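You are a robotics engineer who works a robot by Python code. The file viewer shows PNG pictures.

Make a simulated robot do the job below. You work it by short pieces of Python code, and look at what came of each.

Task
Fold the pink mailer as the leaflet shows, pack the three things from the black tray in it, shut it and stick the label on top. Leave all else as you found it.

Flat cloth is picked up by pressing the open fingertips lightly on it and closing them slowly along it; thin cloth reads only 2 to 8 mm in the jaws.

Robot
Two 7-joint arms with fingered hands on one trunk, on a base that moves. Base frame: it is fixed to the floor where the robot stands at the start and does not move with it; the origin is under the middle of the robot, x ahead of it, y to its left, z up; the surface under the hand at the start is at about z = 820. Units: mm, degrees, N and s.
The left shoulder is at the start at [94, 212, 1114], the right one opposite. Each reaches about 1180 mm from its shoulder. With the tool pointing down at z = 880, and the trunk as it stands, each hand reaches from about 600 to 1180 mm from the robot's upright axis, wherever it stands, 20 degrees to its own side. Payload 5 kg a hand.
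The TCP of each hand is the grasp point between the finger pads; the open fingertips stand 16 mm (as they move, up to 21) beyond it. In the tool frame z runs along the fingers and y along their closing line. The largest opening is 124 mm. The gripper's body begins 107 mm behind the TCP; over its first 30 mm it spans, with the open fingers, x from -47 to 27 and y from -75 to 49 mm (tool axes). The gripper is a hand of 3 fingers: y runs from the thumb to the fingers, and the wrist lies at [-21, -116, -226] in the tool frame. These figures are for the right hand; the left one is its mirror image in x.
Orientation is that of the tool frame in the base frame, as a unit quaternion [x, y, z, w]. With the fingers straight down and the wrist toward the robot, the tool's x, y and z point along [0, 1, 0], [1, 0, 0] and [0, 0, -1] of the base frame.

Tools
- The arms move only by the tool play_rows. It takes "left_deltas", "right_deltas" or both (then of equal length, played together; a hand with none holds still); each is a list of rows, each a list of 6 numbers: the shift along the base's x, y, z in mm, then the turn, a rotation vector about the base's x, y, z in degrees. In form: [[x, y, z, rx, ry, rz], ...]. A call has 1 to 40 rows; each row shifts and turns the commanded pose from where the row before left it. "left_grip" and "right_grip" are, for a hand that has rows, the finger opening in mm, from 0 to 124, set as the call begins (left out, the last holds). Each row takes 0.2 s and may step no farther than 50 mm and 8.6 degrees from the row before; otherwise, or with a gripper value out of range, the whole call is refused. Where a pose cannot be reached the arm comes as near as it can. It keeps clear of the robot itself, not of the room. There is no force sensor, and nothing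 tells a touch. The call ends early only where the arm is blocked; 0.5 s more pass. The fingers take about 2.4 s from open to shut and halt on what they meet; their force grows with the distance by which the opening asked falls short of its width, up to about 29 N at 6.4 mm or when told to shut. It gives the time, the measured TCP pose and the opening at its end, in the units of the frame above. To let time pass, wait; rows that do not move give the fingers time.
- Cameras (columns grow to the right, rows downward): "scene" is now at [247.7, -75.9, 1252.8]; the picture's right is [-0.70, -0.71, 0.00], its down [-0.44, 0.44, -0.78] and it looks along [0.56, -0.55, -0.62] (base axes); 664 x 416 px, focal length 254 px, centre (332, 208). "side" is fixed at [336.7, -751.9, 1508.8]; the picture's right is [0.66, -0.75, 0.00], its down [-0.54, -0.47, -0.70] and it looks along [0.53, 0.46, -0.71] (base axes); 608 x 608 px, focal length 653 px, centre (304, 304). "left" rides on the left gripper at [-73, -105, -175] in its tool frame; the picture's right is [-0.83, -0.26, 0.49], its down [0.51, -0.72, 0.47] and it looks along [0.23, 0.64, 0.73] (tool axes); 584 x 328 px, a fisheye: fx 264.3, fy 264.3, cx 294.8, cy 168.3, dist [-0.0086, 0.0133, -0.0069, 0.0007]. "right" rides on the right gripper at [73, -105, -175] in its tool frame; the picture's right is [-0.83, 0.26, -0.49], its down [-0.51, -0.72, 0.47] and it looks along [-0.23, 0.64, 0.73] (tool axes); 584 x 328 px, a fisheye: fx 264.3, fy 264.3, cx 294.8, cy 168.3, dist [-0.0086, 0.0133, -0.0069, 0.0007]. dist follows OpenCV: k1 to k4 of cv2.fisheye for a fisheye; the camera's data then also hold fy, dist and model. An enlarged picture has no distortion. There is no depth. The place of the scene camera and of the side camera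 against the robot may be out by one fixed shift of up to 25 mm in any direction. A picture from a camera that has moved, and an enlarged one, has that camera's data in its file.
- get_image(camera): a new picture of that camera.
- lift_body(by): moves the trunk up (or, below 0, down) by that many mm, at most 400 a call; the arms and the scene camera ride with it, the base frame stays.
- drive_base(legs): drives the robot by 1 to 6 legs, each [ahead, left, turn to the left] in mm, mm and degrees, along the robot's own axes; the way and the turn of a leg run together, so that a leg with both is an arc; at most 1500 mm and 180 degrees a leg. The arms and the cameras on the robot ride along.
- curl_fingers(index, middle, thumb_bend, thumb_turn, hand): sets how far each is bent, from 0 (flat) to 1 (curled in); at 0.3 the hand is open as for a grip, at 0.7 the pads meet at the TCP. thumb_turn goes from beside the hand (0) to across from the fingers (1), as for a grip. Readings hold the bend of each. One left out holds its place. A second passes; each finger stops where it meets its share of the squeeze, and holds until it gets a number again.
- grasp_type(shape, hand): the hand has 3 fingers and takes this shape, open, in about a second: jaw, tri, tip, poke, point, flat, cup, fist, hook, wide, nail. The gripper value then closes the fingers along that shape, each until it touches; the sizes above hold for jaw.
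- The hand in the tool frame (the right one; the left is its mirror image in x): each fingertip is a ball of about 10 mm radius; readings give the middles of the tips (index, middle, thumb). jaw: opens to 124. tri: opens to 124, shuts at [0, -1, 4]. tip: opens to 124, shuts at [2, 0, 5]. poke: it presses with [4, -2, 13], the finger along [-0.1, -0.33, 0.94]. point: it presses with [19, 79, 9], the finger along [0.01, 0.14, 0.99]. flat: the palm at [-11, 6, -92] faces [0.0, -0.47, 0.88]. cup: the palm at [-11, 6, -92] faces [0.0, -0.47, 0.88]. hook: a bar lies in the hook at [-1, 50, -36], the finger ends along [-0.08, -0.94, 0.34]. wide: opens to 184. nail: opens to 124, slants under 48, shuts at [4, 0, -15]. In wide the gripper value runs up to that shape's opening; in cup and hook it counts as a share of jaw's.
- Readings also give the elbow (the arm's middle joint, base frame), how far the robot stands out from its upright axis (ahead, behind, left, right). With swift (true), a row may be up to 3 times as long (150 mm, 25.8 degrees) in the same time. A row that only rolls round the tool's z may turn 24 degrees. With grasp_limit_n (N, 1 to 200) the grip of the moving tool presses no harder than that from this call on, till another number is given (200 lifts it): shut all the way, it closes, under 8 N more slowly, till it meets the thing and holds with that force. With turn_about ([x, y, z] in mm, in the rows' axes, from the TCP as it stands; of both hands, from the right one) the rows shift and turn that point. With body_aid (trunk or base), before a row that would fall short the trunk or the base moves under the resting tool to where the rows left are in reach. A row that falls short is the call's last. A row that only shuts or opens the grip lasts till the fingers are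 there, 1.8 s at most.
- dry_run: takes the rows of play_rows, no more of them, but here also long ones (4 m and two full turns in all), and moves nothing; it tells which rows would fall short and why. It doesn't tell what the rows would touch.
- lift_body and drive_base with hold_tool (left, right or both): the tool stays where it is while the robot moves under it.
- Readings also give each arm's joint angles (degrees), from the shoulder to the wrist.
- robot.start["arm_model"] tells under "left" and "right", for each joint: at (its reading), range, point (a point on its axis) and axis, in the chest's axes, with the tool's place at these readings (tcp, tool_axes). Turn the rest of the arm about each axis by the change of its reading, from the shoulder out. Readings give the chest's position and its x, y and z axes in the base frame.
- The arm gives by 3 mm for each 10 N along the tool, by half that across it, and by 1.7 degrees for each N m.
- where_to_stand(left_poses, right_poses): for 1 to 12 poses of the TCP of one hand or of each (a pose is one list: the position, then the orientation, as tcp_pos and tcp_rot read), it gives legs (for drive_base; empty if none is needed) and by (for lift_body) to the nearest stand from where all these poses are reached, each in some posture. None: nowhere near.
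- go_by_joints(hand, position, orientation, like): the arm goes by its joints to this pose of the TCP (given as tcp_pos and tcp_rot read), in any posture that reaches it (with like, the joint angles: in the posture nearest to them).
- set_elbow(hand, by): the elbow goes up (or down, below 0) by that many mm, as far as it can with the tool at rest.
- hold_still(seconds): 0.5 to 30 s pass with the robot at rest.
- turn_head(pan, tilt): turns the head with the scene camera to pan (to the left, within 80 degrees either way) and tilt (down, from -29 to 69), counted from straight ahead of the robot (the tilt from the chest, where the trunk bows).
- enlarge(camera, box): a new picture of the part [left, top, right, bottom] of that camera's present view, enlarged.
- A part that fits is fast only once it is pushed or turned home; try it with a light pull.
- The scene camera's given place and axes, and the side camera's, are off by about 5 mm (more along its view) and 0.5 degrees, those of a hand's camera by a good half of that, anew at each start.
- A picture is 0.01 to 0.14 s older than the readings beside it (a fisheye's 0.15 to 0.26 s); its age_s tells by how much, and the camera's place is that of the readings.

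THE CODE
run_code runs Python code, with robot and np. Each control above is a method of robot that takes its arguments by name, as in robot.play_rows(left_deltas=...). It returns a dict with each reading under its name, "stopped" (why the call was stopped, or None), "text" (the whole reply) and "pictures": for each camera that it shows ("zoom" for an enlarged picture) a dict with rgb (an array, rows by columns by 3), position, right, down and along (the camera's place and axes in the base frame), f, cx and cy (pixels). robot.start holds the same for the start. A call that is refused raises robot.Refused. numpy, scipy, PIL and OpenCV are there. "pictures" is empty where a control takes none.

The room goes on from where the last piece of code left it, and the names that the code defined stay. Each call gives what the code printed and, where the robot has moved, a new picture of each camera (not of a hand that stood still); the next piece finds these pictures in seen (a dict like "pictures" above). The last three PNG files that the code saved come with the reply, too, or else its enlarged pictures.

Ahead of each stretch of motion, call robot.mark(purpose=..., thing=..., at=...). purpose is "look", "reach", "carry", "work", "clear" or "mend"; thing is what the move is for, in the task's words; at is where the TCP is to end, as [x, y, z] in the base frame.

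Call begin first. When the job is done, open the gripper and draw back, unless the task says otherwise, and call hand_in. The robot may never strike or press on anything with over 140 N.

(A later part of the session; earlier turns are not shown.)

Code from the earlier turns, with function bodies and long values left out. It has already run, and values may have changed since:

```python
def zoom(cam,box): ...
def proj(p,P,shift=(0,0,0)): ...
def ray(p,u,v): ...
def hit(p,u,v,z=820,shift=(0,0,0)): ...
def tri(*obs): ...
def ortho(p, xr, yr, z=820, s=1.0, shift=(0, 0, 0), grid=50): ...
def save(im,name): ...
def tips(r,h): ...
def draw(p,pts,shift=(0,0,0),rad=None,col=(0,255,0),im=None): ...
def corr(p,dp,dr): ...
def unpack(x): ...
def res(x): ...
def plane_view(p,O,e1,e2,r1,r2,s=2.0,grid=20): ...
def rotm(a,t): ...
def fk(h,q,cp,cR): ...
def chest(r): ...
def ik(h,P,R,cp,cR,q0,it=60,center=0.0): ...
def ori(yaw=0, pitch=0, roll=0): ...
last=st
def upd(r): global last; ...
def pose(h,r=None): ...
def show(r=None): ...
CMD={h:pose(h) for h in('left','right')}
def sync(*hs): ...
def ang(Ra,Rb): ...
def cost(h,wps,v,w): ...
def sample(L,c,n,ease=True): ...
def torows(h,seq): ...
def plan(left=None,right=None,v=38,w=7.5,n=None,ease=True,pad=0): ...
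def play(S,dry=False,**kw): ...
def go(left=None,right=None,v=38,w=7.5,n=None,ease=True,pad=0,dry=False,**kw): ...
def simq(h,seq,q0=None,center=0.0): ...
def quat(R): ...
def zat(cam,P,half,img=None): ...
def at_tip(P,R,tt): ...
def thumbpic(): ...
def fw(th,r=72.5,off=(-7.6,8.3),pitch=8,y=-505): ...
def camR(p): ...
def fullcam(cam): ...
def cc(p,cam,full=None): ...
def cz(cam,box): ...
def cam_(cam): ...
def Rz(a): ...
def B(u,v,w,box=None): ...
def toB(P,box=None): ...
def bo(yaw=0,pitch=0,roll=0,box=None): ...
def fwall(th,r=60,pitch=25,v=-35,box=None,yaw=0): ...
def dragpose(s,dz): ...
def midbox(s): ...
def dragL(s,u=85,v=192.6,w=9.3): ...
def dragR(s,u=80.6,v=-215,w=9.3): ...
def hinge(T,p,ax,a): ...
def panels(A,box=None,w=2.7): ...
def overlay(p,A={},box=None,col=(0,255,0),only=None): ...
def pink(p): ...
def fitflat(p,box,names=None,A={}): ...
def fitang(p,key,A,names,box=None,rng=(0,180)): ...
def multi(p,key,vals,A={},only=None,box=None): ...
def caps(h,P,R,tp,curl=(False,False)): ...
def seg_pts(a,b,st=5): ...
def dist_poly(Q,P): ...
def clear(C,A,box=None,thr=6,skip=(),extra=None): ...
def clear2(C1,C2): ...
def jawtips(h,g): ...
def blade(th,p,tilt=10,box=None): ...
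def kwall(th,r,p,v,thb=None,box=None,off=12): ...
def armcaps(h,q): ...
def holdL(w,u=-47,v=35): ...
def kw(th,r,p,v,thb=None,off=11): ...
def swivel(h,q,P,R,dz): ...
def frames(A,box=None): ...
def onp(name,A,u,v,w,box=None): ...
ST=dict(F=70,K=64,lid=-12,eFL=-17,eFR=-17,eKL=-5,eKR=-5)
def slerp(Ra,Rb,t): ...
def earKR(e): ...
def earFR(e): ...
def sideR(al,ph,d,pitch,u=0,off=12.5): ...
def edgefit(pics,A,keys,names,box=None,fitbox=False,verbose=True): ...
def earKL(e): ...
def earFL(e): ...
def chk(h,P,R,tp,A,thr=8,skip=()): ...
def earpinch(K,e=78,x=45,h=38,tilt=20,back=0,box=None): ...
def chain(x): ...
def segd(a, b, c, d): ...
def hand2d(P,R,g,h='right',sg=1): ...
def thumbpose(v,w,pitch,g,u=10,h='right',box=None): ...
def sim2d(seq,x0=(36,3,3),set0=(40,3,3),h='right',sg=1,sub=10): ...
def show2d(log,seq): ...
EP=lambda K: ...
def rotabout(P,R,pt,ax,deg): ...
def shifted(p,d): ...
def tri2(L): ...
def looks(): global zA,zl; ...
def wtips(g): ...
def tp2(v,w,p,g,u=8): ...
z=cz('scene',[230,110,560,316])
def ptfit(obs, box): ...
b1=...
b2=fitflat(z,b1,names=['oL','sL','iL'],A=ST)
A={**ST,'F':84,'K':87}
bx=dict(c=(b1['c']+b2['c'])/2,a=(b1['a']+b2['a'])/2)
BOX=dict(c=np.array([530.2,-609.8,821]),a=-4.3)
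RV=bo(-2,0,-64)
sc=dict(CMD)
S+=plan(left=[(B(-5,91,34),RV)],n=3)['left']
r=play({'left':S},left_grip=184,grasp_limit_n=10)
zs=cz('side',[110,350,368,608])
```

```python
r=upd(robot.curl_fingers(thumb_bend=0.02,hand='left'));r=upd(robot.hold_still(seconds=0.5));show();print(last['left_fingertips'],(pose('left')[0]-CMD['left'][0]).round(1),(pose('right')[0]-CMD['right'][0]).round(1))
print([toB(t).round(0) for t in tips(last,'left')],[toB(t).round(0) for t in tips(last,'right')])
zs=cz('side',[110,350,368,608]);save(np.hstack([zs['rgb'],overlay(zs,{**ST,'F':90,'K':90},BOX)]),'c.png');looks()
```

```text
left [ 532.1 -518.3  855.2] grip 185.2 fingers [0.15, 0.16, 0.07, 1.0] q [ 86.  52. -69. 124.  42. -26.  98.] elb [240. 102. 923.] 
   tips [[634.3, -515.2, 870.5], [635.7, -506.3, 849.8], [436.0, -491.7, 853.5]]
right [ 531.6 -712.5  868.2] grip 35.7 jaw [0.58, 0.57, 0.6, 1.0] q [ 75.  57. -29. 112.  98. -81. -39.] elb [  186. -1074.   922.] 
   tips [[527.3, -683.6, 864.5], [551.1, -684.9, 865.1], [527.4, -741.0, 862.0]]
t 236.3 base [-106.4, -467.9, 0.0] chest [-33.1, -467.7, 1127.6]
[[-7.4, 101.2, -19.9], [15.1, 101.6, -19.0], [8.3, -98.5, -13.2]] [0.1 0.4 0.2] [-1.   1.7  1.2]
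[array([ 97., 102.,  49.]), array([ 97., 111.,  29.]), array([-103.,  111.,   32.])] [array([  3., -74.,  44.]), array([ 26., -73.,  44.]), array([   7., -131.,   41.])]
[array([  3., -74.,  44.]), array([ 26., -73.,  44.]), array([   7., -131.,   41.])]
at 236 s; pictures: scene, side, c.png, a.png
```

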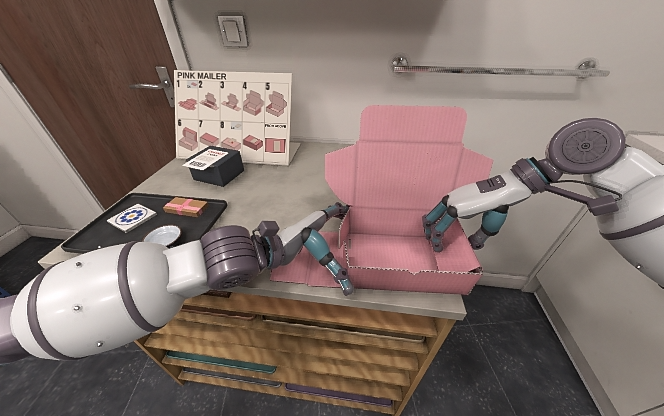

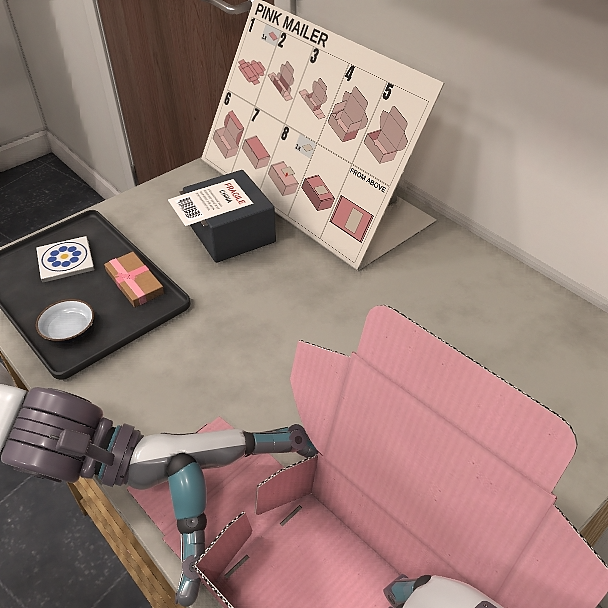

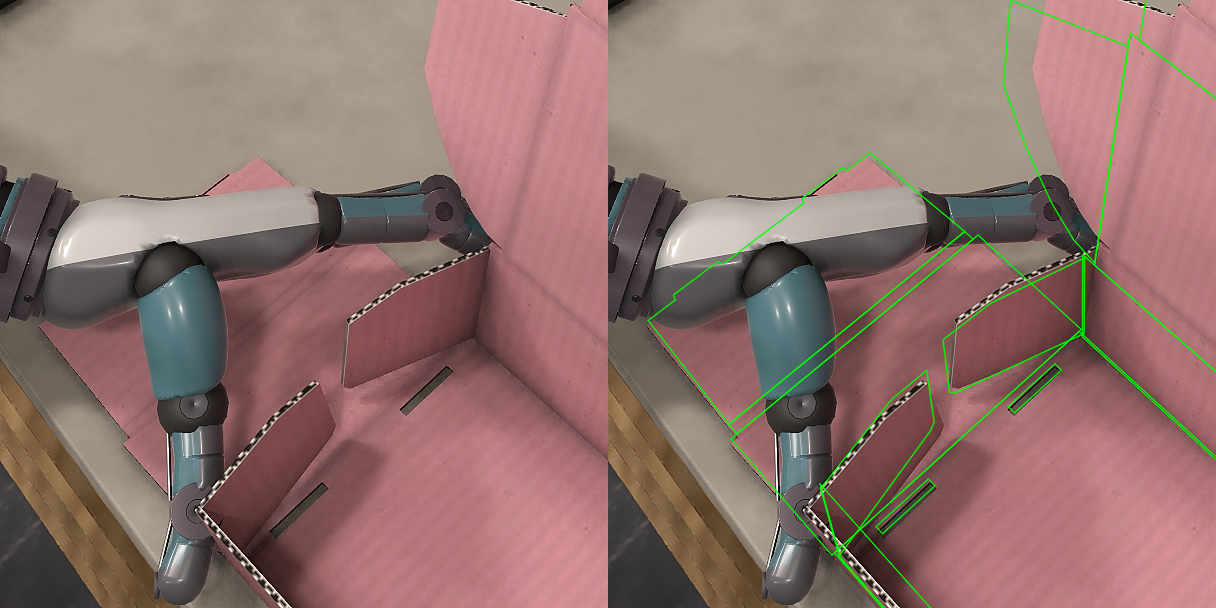

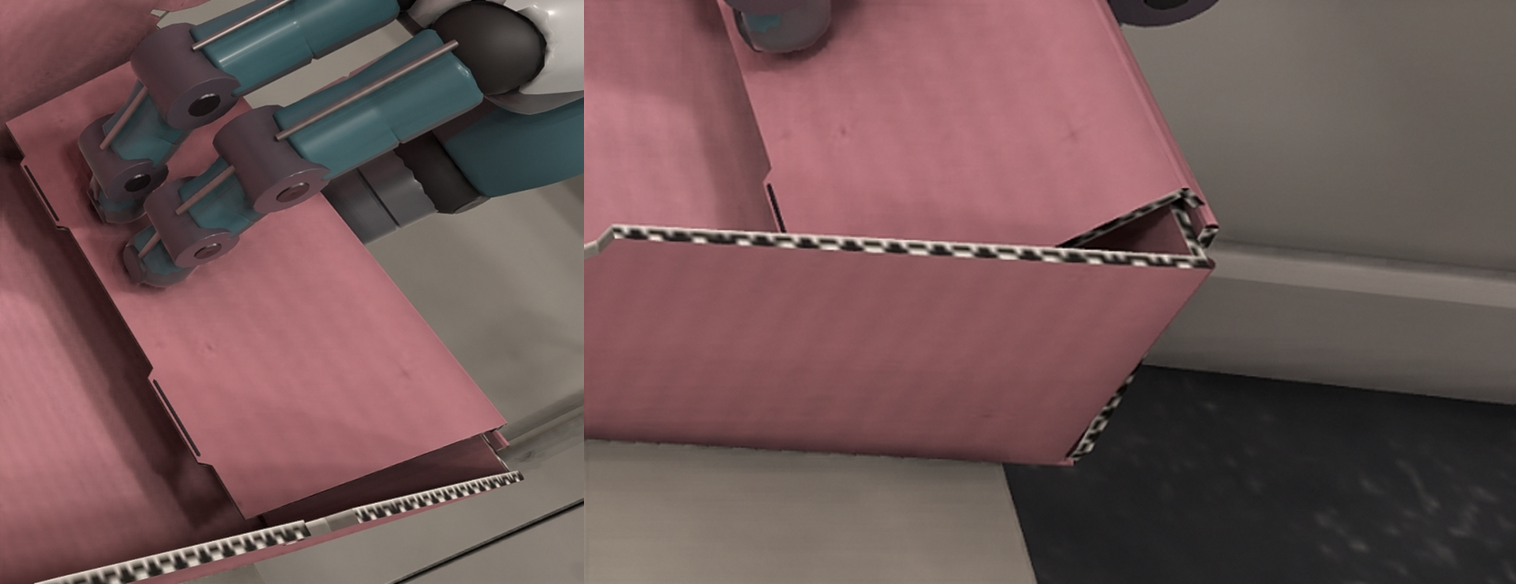

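```python
r=upd(robot.curl_fingers(thumb_bend=0.2,hand='left'));r=upd(robot.hold_still(seconds=0.5));show();print(last['left_fingertips'],(pose('left')[0]-CMD['left'][0]).round(1),(pose('right')[0]-CMD['right'][0]).round(1))
print([toB(t).round(0) for t in tips(last,'left')],[toB(t).round(0) for t in tips(last,'right')])
zs=cz('side',[110,350,368,608]);save(np.hstack([zs['rgb'],overlay(zs,{**ST,'F':90,'K':90},BOX)]),'c.png');looks()
```

```text
left [ 531.8 -517.8  855.2] grip 176.4 fingers [0.16, 0.16, 0.16, 1.0] q [ 86.  52. -70. 124.  42. -25.  98.] elb [237. 101. 923.] 
   tips [[631.5, -516.1, 869.5], [635.4, -506.1, 849.1], [442.6, -496.2, 850.8]]
right [ 531.7 -712.6  868.2] grip 36.3 jaw [0.58, 0.57, 0.6, 1.0] q [ 75.  57. -29. 112.  98. -81. -39.] elb [  186. -1074.   922.] 
   tips [[527.4, -683.7, 864.5], [551.2, -685.0, 865.1], [527.8, -740.8, 861.6]]
t 237.7 base [-106.4, -467.9, 0.0] chest [-33.1, -467.6, 1127.7]
[[-7.8, 98.7, -18.5], [15.1, 101.6, -19.0], [9.3, -91.1, -7.8]] [-0.2  0.9  0.2] [-0.9  1.6  1.2]
[array([ 94., 101.,  49.]), array([ 97., 111.,  28.]), array([-96., 107.,  30.])] [array([  3., -74.,  44.]), array([ 27., -73.,  44.]), array([   7., -131.,   41.])]
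[array([  3., -74.,  44.]), array([ 27., -73.,  44.]), array([   7., -131.,   41.])]
at 238 s; pictures: scene, left, side, c.png, a.png
```

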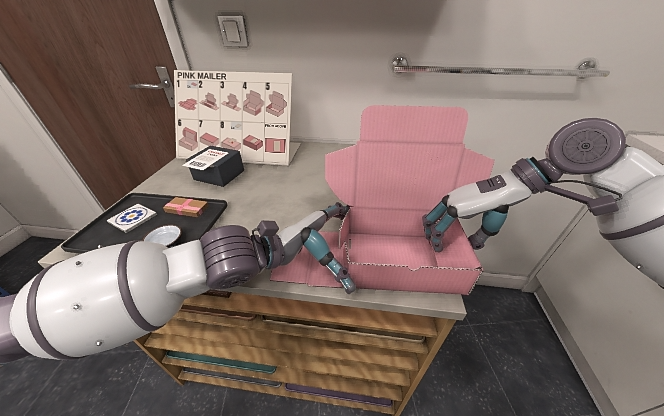

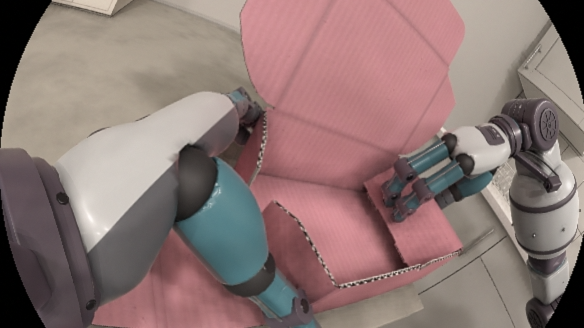

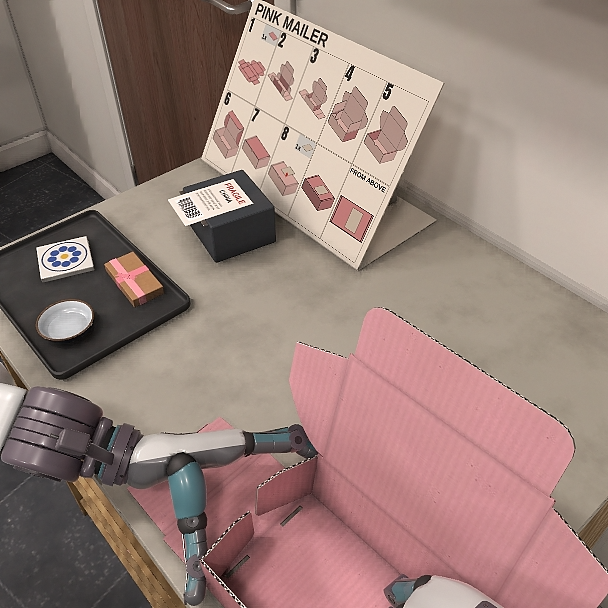

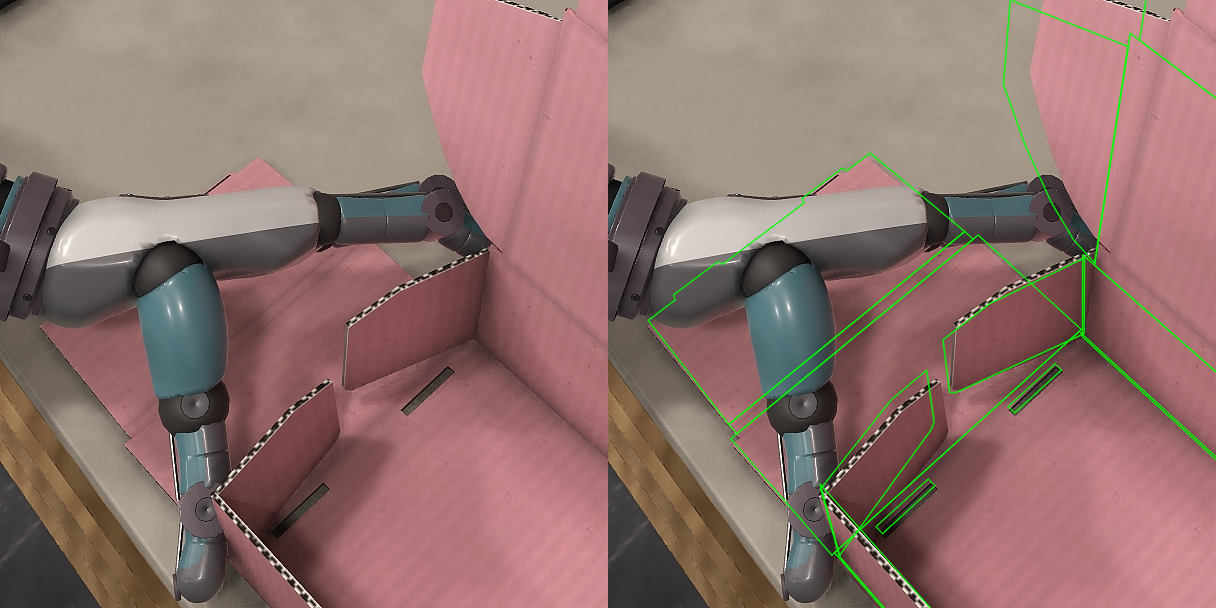

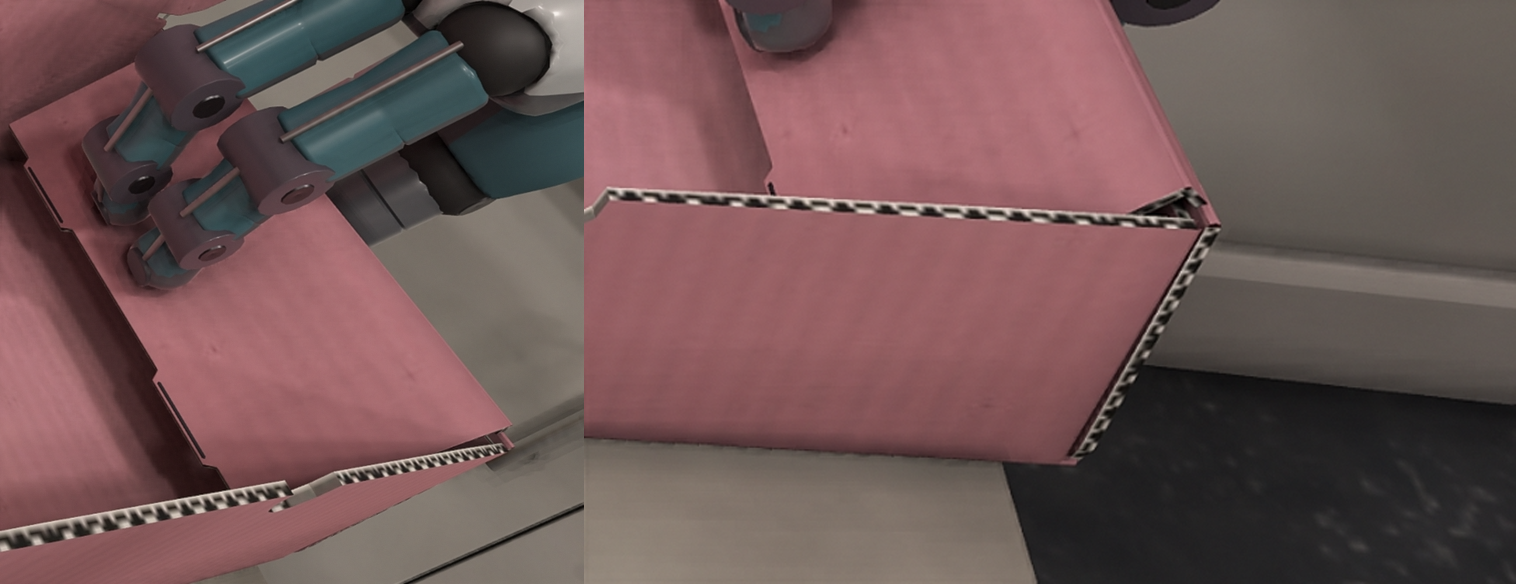

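```python
r=go(left=[CMD['left']],n=1,grasp_limit_n=200)
r=upd(robot.curl_fingers(thumb_bend=0.215,hand='left'));show();print(last['left_fingertips'],(pose('left')[0]-CMD['left'][0]).round(1),(pose('right')[0]-CMD['right'][0]).round(1))
print([toB(t).round(0) for t in tips(last,'left')],[toB(t).round(0) for t in tips(last,'right')])
zs=cz('side',[110,350,368,608]);save(np.hstack([zs['rgb'],overlay(zs,{**ST,'F':90,'K':90},BOX)]),'c.png');looks()
```

```text
left at [ 531.8 -517.8  855.2] err [-0.2  0.9  0.2] rot err 0.6 grip 176.4
left [ 531.2 -516.9  854.4] grip 167.5 fingers [0.18, 0.16, 0.19, 1.0] q [ 86.  52. -70. 124.  42. -26.  98.] elb [240.  99. 926.] 
   tips [[629.1, -515.7, 868.8], [634.9, -505.6, 848.7], [450.4, -496.0, 843.4]]
right [ 531.6 -712.8  868.3] grip 36.2 jaw [0.58, 0.57, 0.59, 1.0] q [ 75.  57. -29. 112.  98. -81. -39.] elb [  186. -1074.   922.] 
   tips [[527.3, -683.9, 864.6], [551.1, -685.2, 865.2], [528.2, -742.2, 862.4]]
t 238.9 base [-106.4, -467.9, 0.0] chest [-33.2, -467.5, 1127.6]
[[-7.6, 97.0, -18.0], [15.1, 101.6, -19.0], [14.9, -82.7, -5.1]] [-0.8  1.8 -0.6] [-1.   1.4  1.3]
[array([ 92., 101.,  48.]), array([ 97., 112.,  28.]), array([-88., 108.,  22.])] [array([  3., -74.,  44.]), array([ 27., -74.,  44.]), array([   8., -132.,   41.])]
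[array([  3., -74.,  44.]), array([ 27., -74.,  44.]), array([   8., -132.,   41.])]
at 239 s; pictures: scene, left, side, c.png, a.png
```

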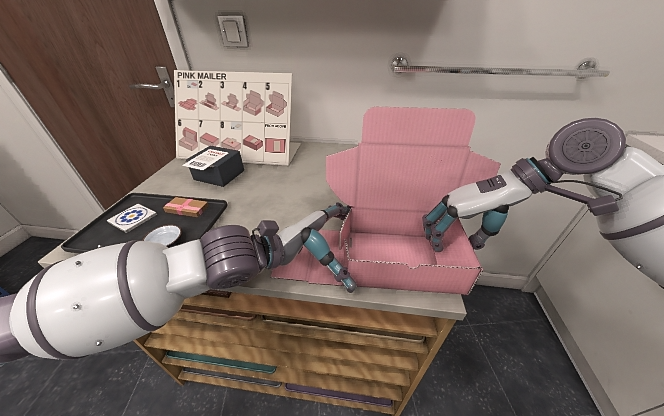

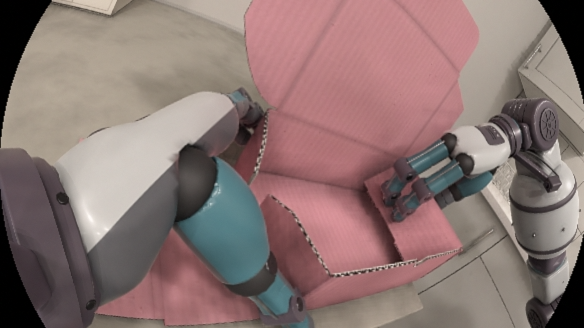

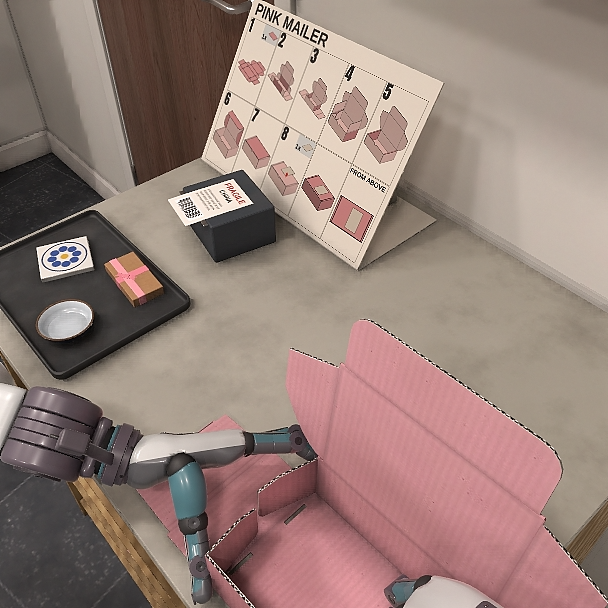

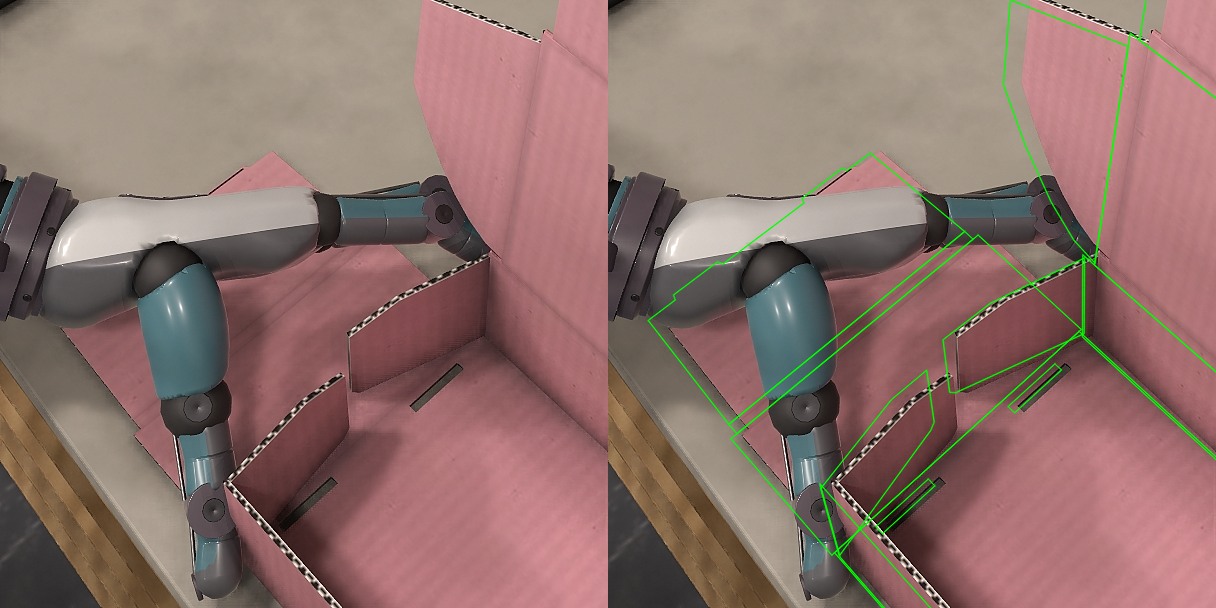

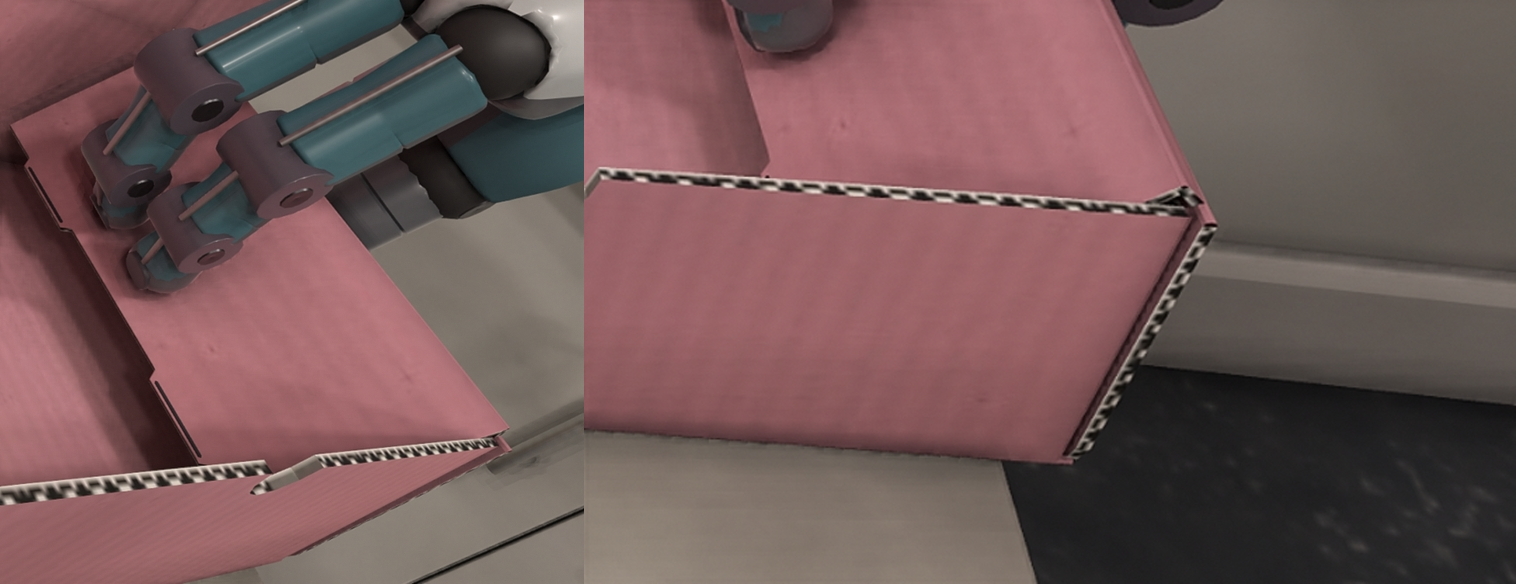

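```python
BOX=dict(c=np.array([532.,-611.5,821]),a=-5.3);ST.update(F=90,K=89.5);vax=Rz(BOX['a'])@[0,1,0];uax=Rz(BOX['a'])@[1,0,0]
print(toB(CMD['right'][0]))
robot.mark(purpose='work',thing='right inner side panel of the pink mailer',at=B(8,-114,42).tolist())
r=go(right=[(B(8,-108,44),bo(89,3))],n=4,pad=2,right_grip=0);show();looks()
```

```text
[  10.1 -102.2   46. ]
right at [ 528.7 -722.7  866.6] err [-1.3 -2.9  1.6] rot err 0.2 grip 15.7
left [ 532.3 -515.4  855.8] grip 169.0 fingers [0.18, 0.16, 0.17, 1.0] q [ 86.  53. -70. 124.  44. -25.  97.] elb [238. 105. 929.] 
   tips [[630.9, -514.3, 869.7], [636.0, -504.4, 850.2], [449.6, -493.2, 844.4]]
right [ 528.7 -722.7  866.6] grip 15.7 jaw [0.7, 0.69, 0.66, 1.0] q [ 75.  57. -30. 111. 100. -84. -43.] elb [  189. -1072.   928.] 
   tips [[522.0, -709.6, 865.3], [546.6, -710.6, 865.9], [529.0, -735.9, 863.2]]
t 240.6 base [-106.4, -467.9, 0.0] chest [-32.9, -467.9, 1127.6]
[array([ -1., -99.,  44.]), array([ 24., -97.,  45.]), array([   9., -124.,   42.])]
at 241 s; pictures: scene, right, side, a.png
```

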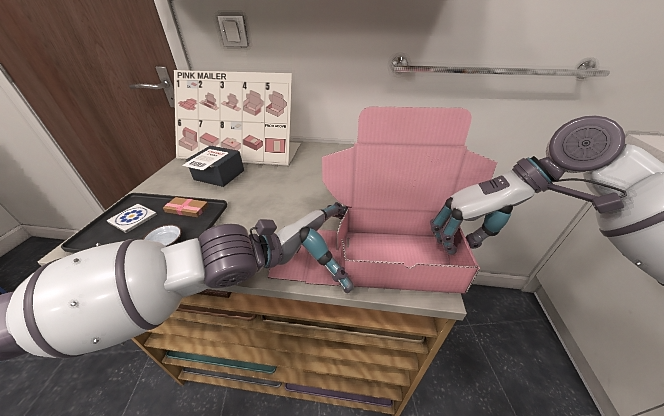

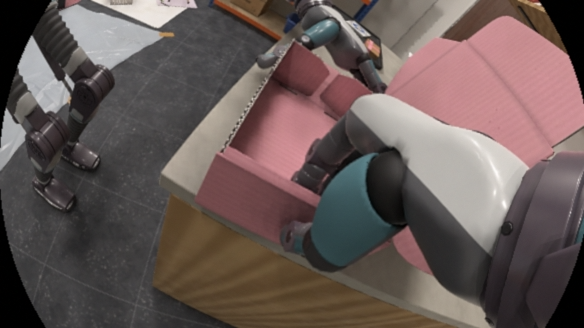

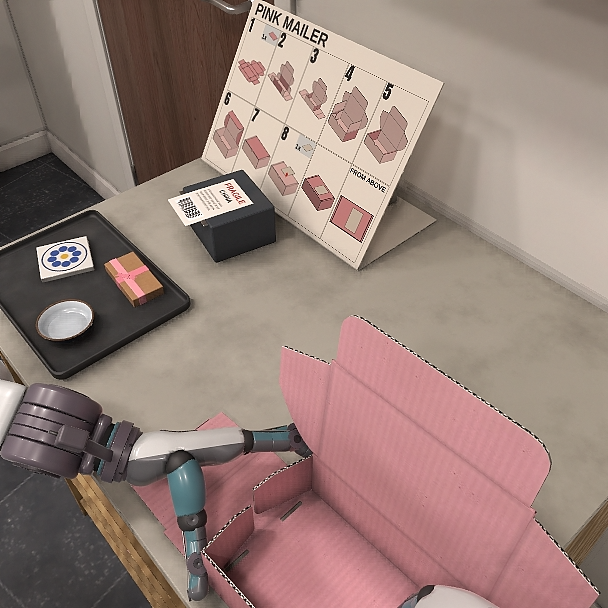

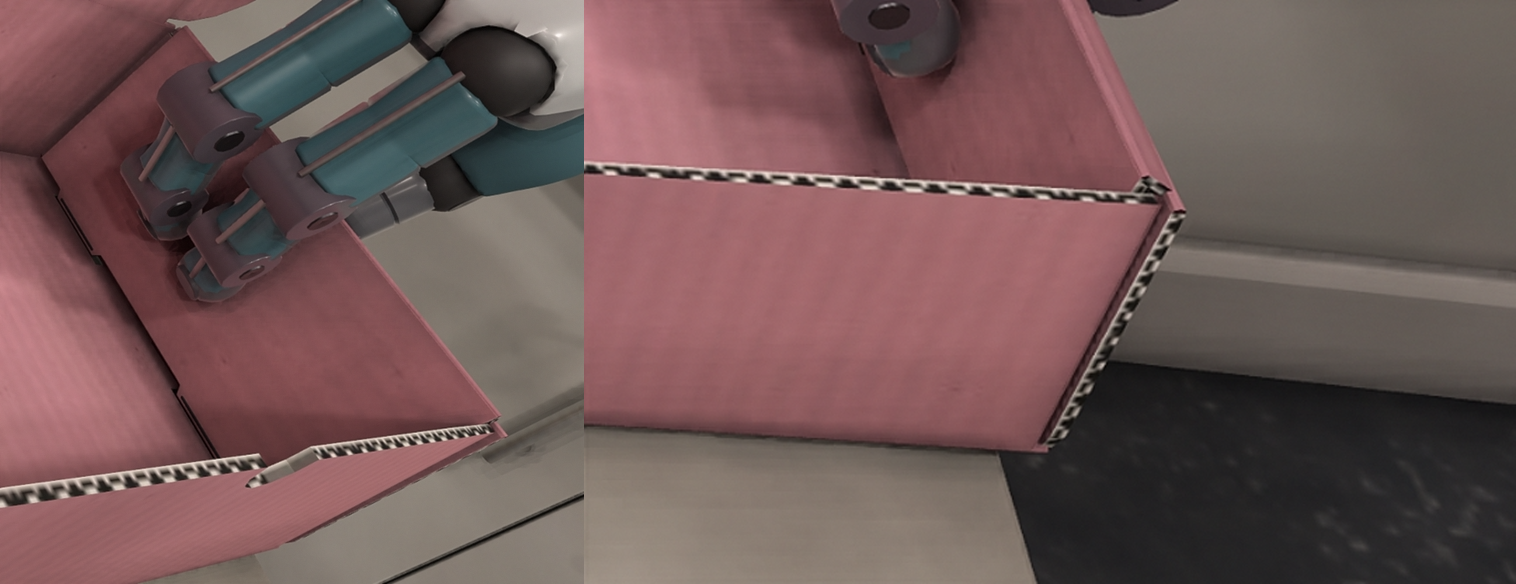

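```python
z1=zat('left',B(40,-108,4),14);z2=zat('left',B(-40,-108,4),14);save(np.hstack([z1['rgb'],z2['rgb']]),'a.png')
z3=zat('scene',B(-76,-112,76),9);save(z3['rgb'],'b.png')
z4=zat('right',B(-70,-112,70),30);save(z4['rgb'],'c.png')
```

```text
at 241 s; pictures: a.png, b.png, c.png
```

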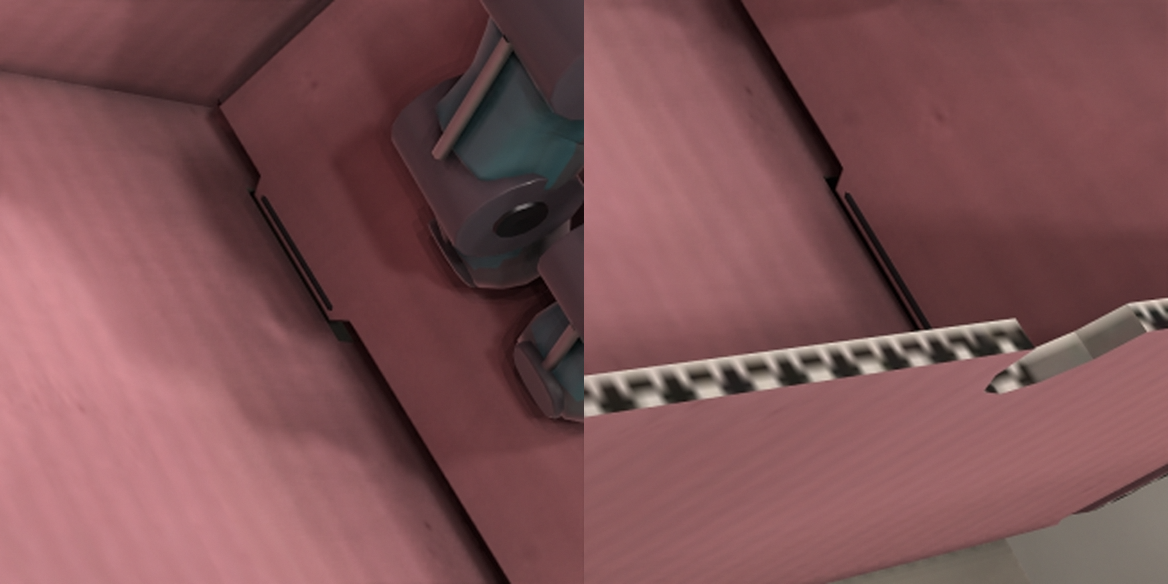

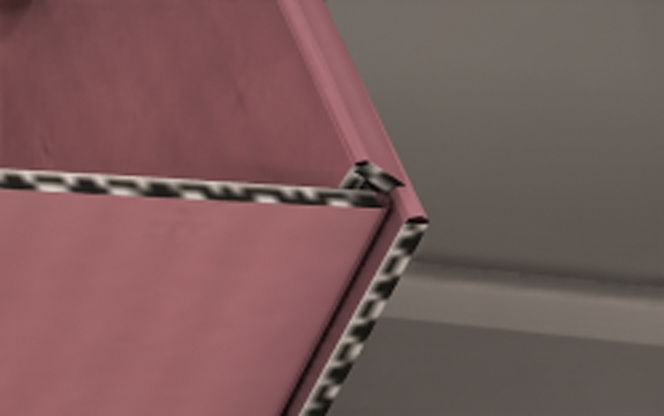

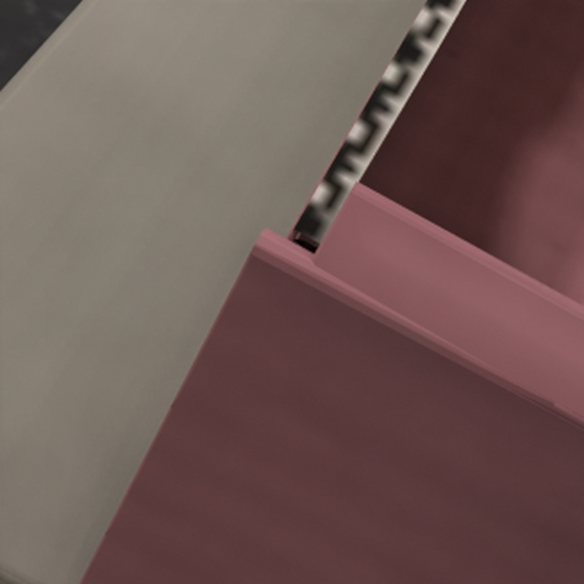

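```python
r=go(right=[(B(8,-110.5,40),bo(89,2)),(B(8,-110.5,34),bo(89,1))],n=4,pad=1);show();print(last['right_fingertips'])
z1=zat('left',B(40,-108,4),14);z2=zat('left',B(-40,-108,4),14);save(np.hstack([z1['rgb'],z2['rgb']]),'a.png')
z3=zat('scene',B(-76,-112,76),9);save(z3['rgb'],'b.png')
```

```text
right at [ 528.6 -724.6  862.2] err [-1.2 -2.3  7.2] rot err 0.2 grip 16.4
left [ 532.3 -516.8  855.1] grip 168.7 fingers [0.18, 0.16, 0.17, 1.0] q [ 86.  53. -70. 124.  44. -25.  97.] elb [240. 104. 931.] 
   tips [[630.9, -515.7, 869.0], [636.0, -505.8, 849.5], [449.6, -494.6, 843.7]]
right [ 528.6 -724.6  862.2] grip 16.4 jaw [0.71, 0.7, 0.66, 1.0] q [ 76.  57. -31. 111.  98. -84. -42.] elb [  188. -1075.   929.] 
   tips [[521.9, -711.5, 860.5], [545.7, -712.3, 861.6], [527.8, -736.2, 861.2]]
t 241.9 base [-106.4, -467.9, 0.0] chest [-33.8, -469.2, 1127.5]
[[8.1, 12.2, 1.9], [-15.6, 14.1, 0.9], [-0.5, -11.6, 0.8]]
at 242 s; pictures: scene, right, side, a.png, b.png
```

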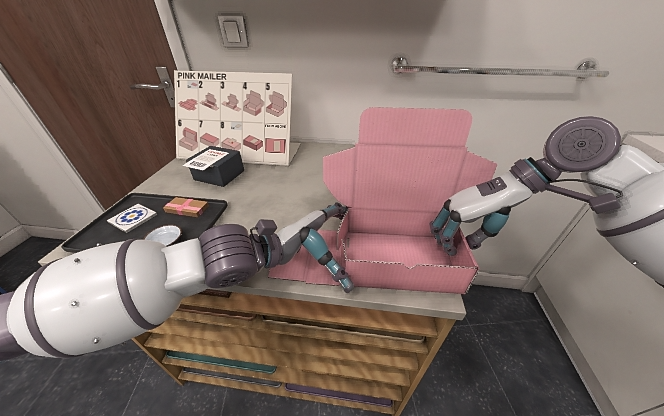

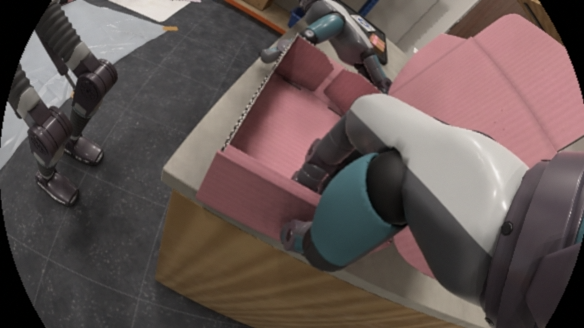

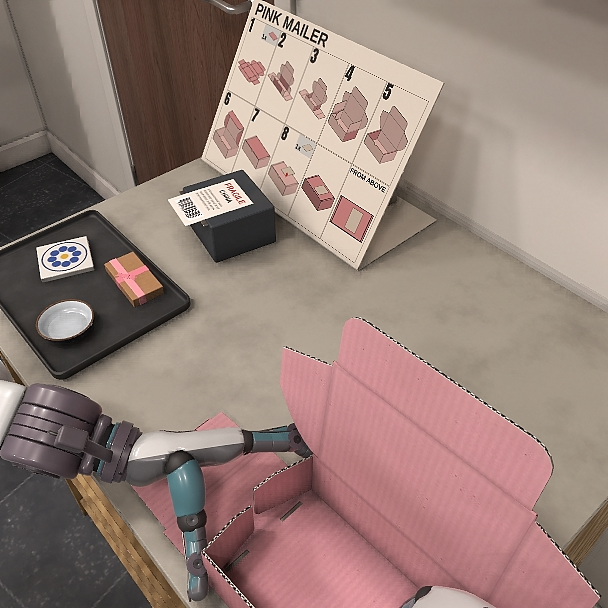

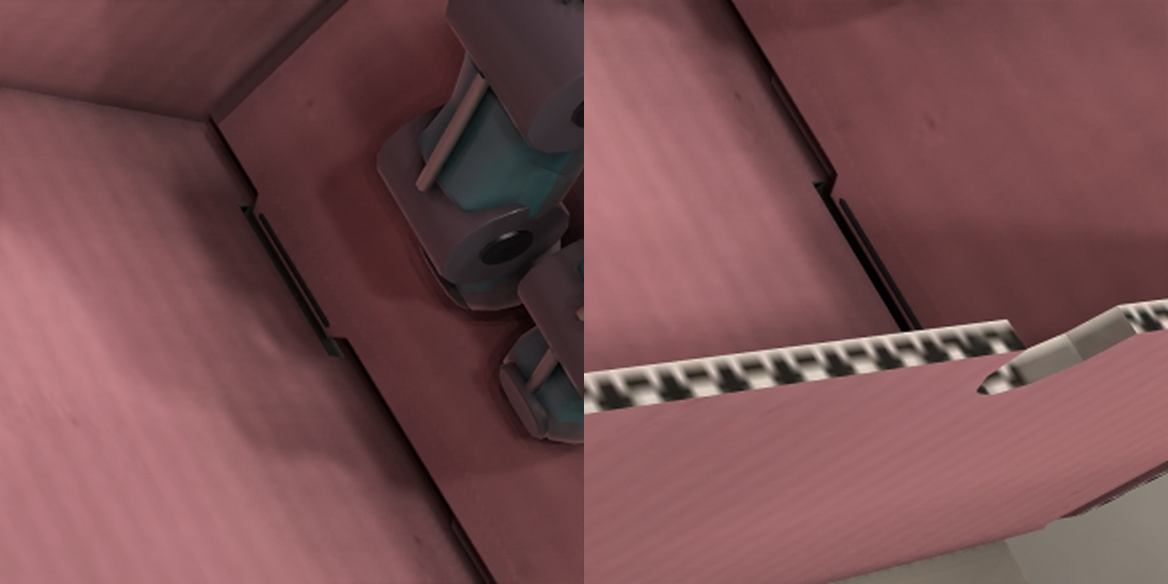

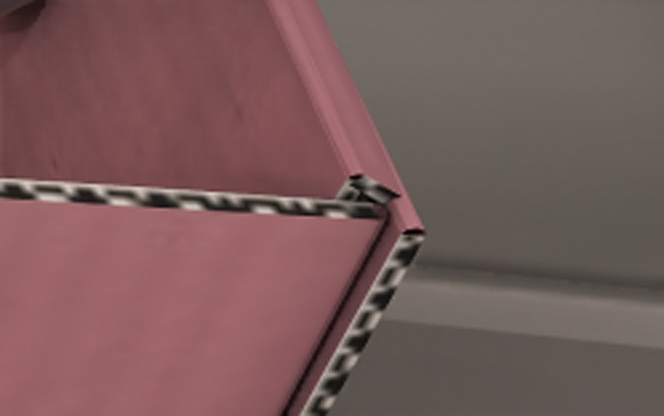

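```python
r=upd(robot.curl_fingers(thumb_bend=0.15,hand='left'));print(last['left_fingertips'],last['left_bend'])
r=go(right=[(B(8,-113,35),bo(89,1)),(B(8,-113,30),bo(89,1))],n=4,pad=1,grasp_limit_n=9,right_grip=0);show();print(last['right_fingertips'])
z1=zat('left',B(40,-108,4),14);z2=zat('left',B(-40,-108,4),14);save(np.hstack([z1['rgb'],z2['rgb']]),'a.png')
z3=zat('scene',B(-76,-112,76),9);save(z3['rgb'],'b.png')
zs=cz('side',[110,350,368,608]);save(np.hstack([zs['rgb'],overlay(zs,{**ST,'F':90,'K':90},BOX)]),'c.png')
```

```text
[[-7.1, 97.8, -18.1], [15.1, 101.6, -19.0], [13.1, -86.0, -6.7]] [0.17, 0.16, 0.1, 1.0]
right at [ 528.2 -724.   854.2] err [-1.3  0.8  3.2] rot err 0.2 grip 17.2
left [ 530.8 -515.9  854.9] grip 167.6 fingers [0.16, 0.16, 0.14, 1.0] q [ 86.  53. -70. 124.  43. -25.  97.] elb [241. 103. 929.] 
   tips [[630.0, -514.4, 868.6], [634.6, -505.3, 849.3], [450.7, -494.6, 843.7]]
right [ 528.2 -724.   854.2] grip 17.2 jaw [0.69, 0.66, 0.66, 1.0] q [ 75.  57. -31. 111.  98. -84. -43.] elb [  188. -1074.   926.] 
   tips [[522.1, -709.9, 852.0], [544.9, -708.8, 850.3], [527.3, -738.6, 852.0]]
t 244.4 base [-106.5, -467.9, 0.0] chest [-33.4, -469.0, 1127.4]
[[7.6, 13.3, 2.5], [-15.0, 16.8, 4.2], [-0.7, -14.7, 1.9]]
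at 245 s; pictures: scene, right, side, a.png, b.png, c.png
```

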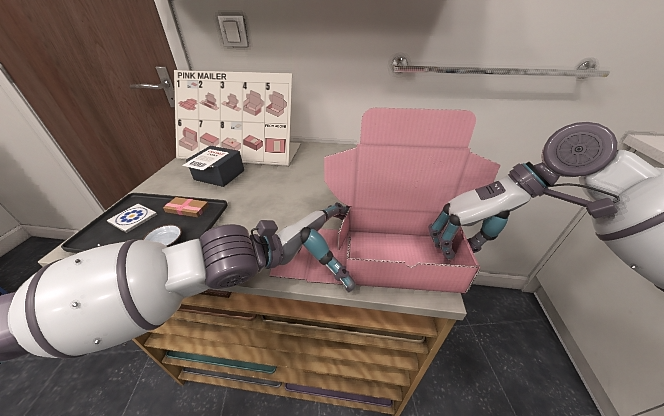

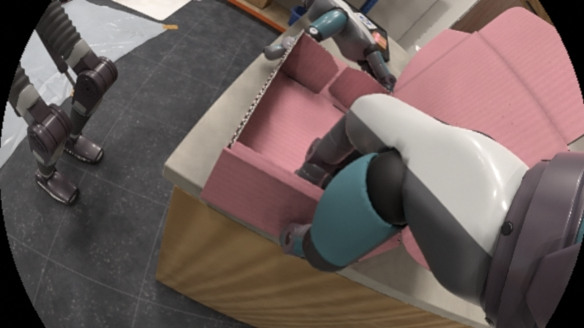

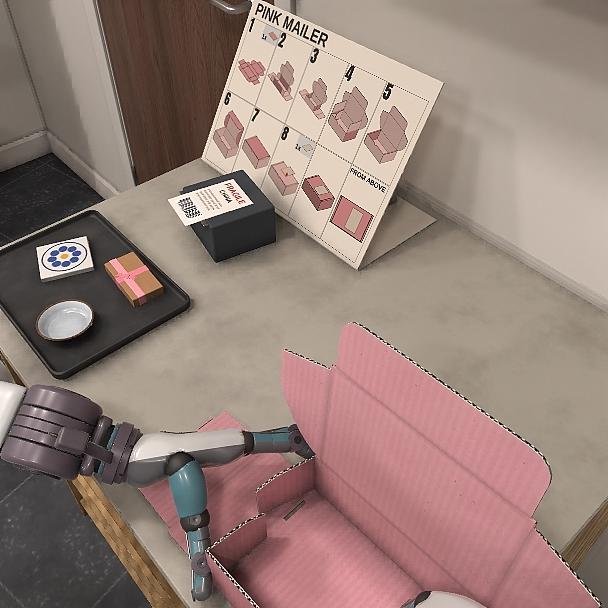

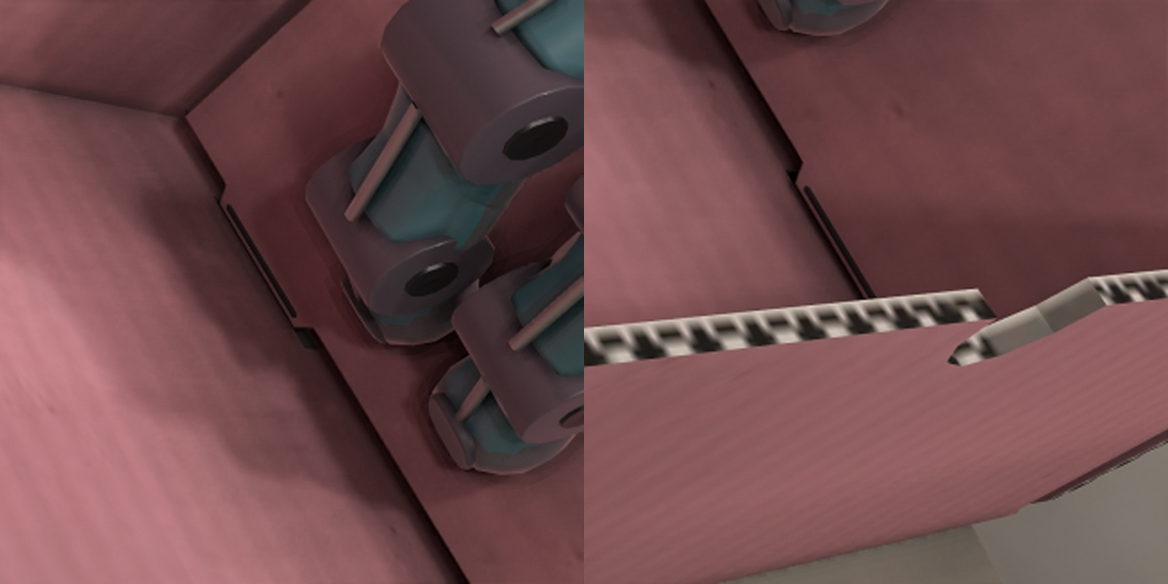

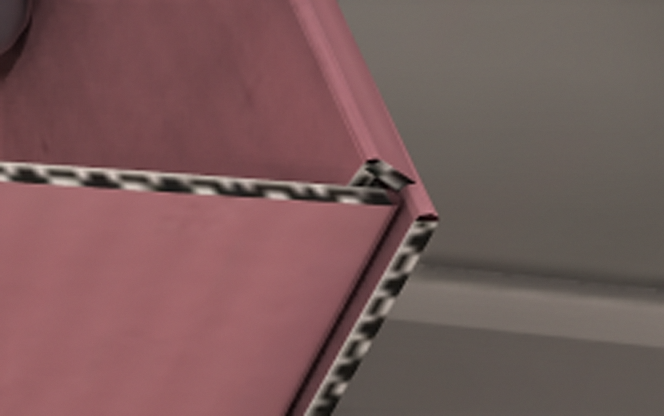

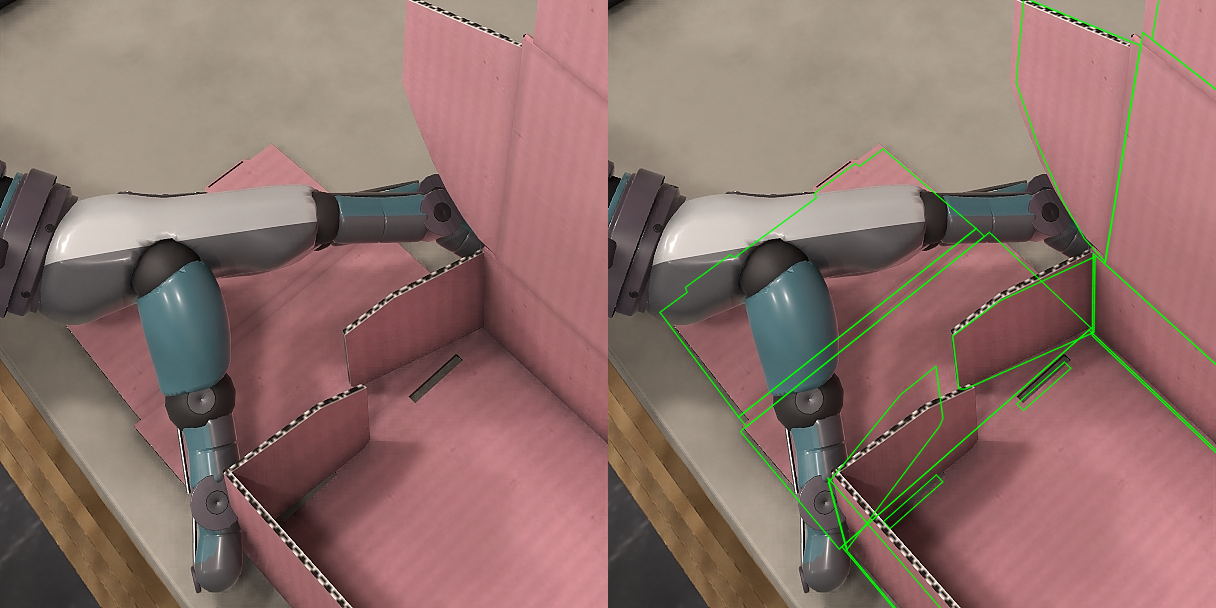

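```python
z2=zat('right',B(-76,-113,76),11);z3=zat('left',B(74,-112,76),8);z4=zat('left',B(-74,-112,76),8)
save(z2['rgb'],'b.png');save(np.hstack([z3['rgb'],z4['rgb']]),'c.png')
z5=zat('side',B(70,-110,70),16);save(z5['rgb'],'a.png');print(toB(z2['position']),toB(z3['position']))
```

```text
[ -68.9 -221.6  205.6] [-110.8  224.2  176.4]
at 245 s; pictures: b.png, c.png, a.png
```

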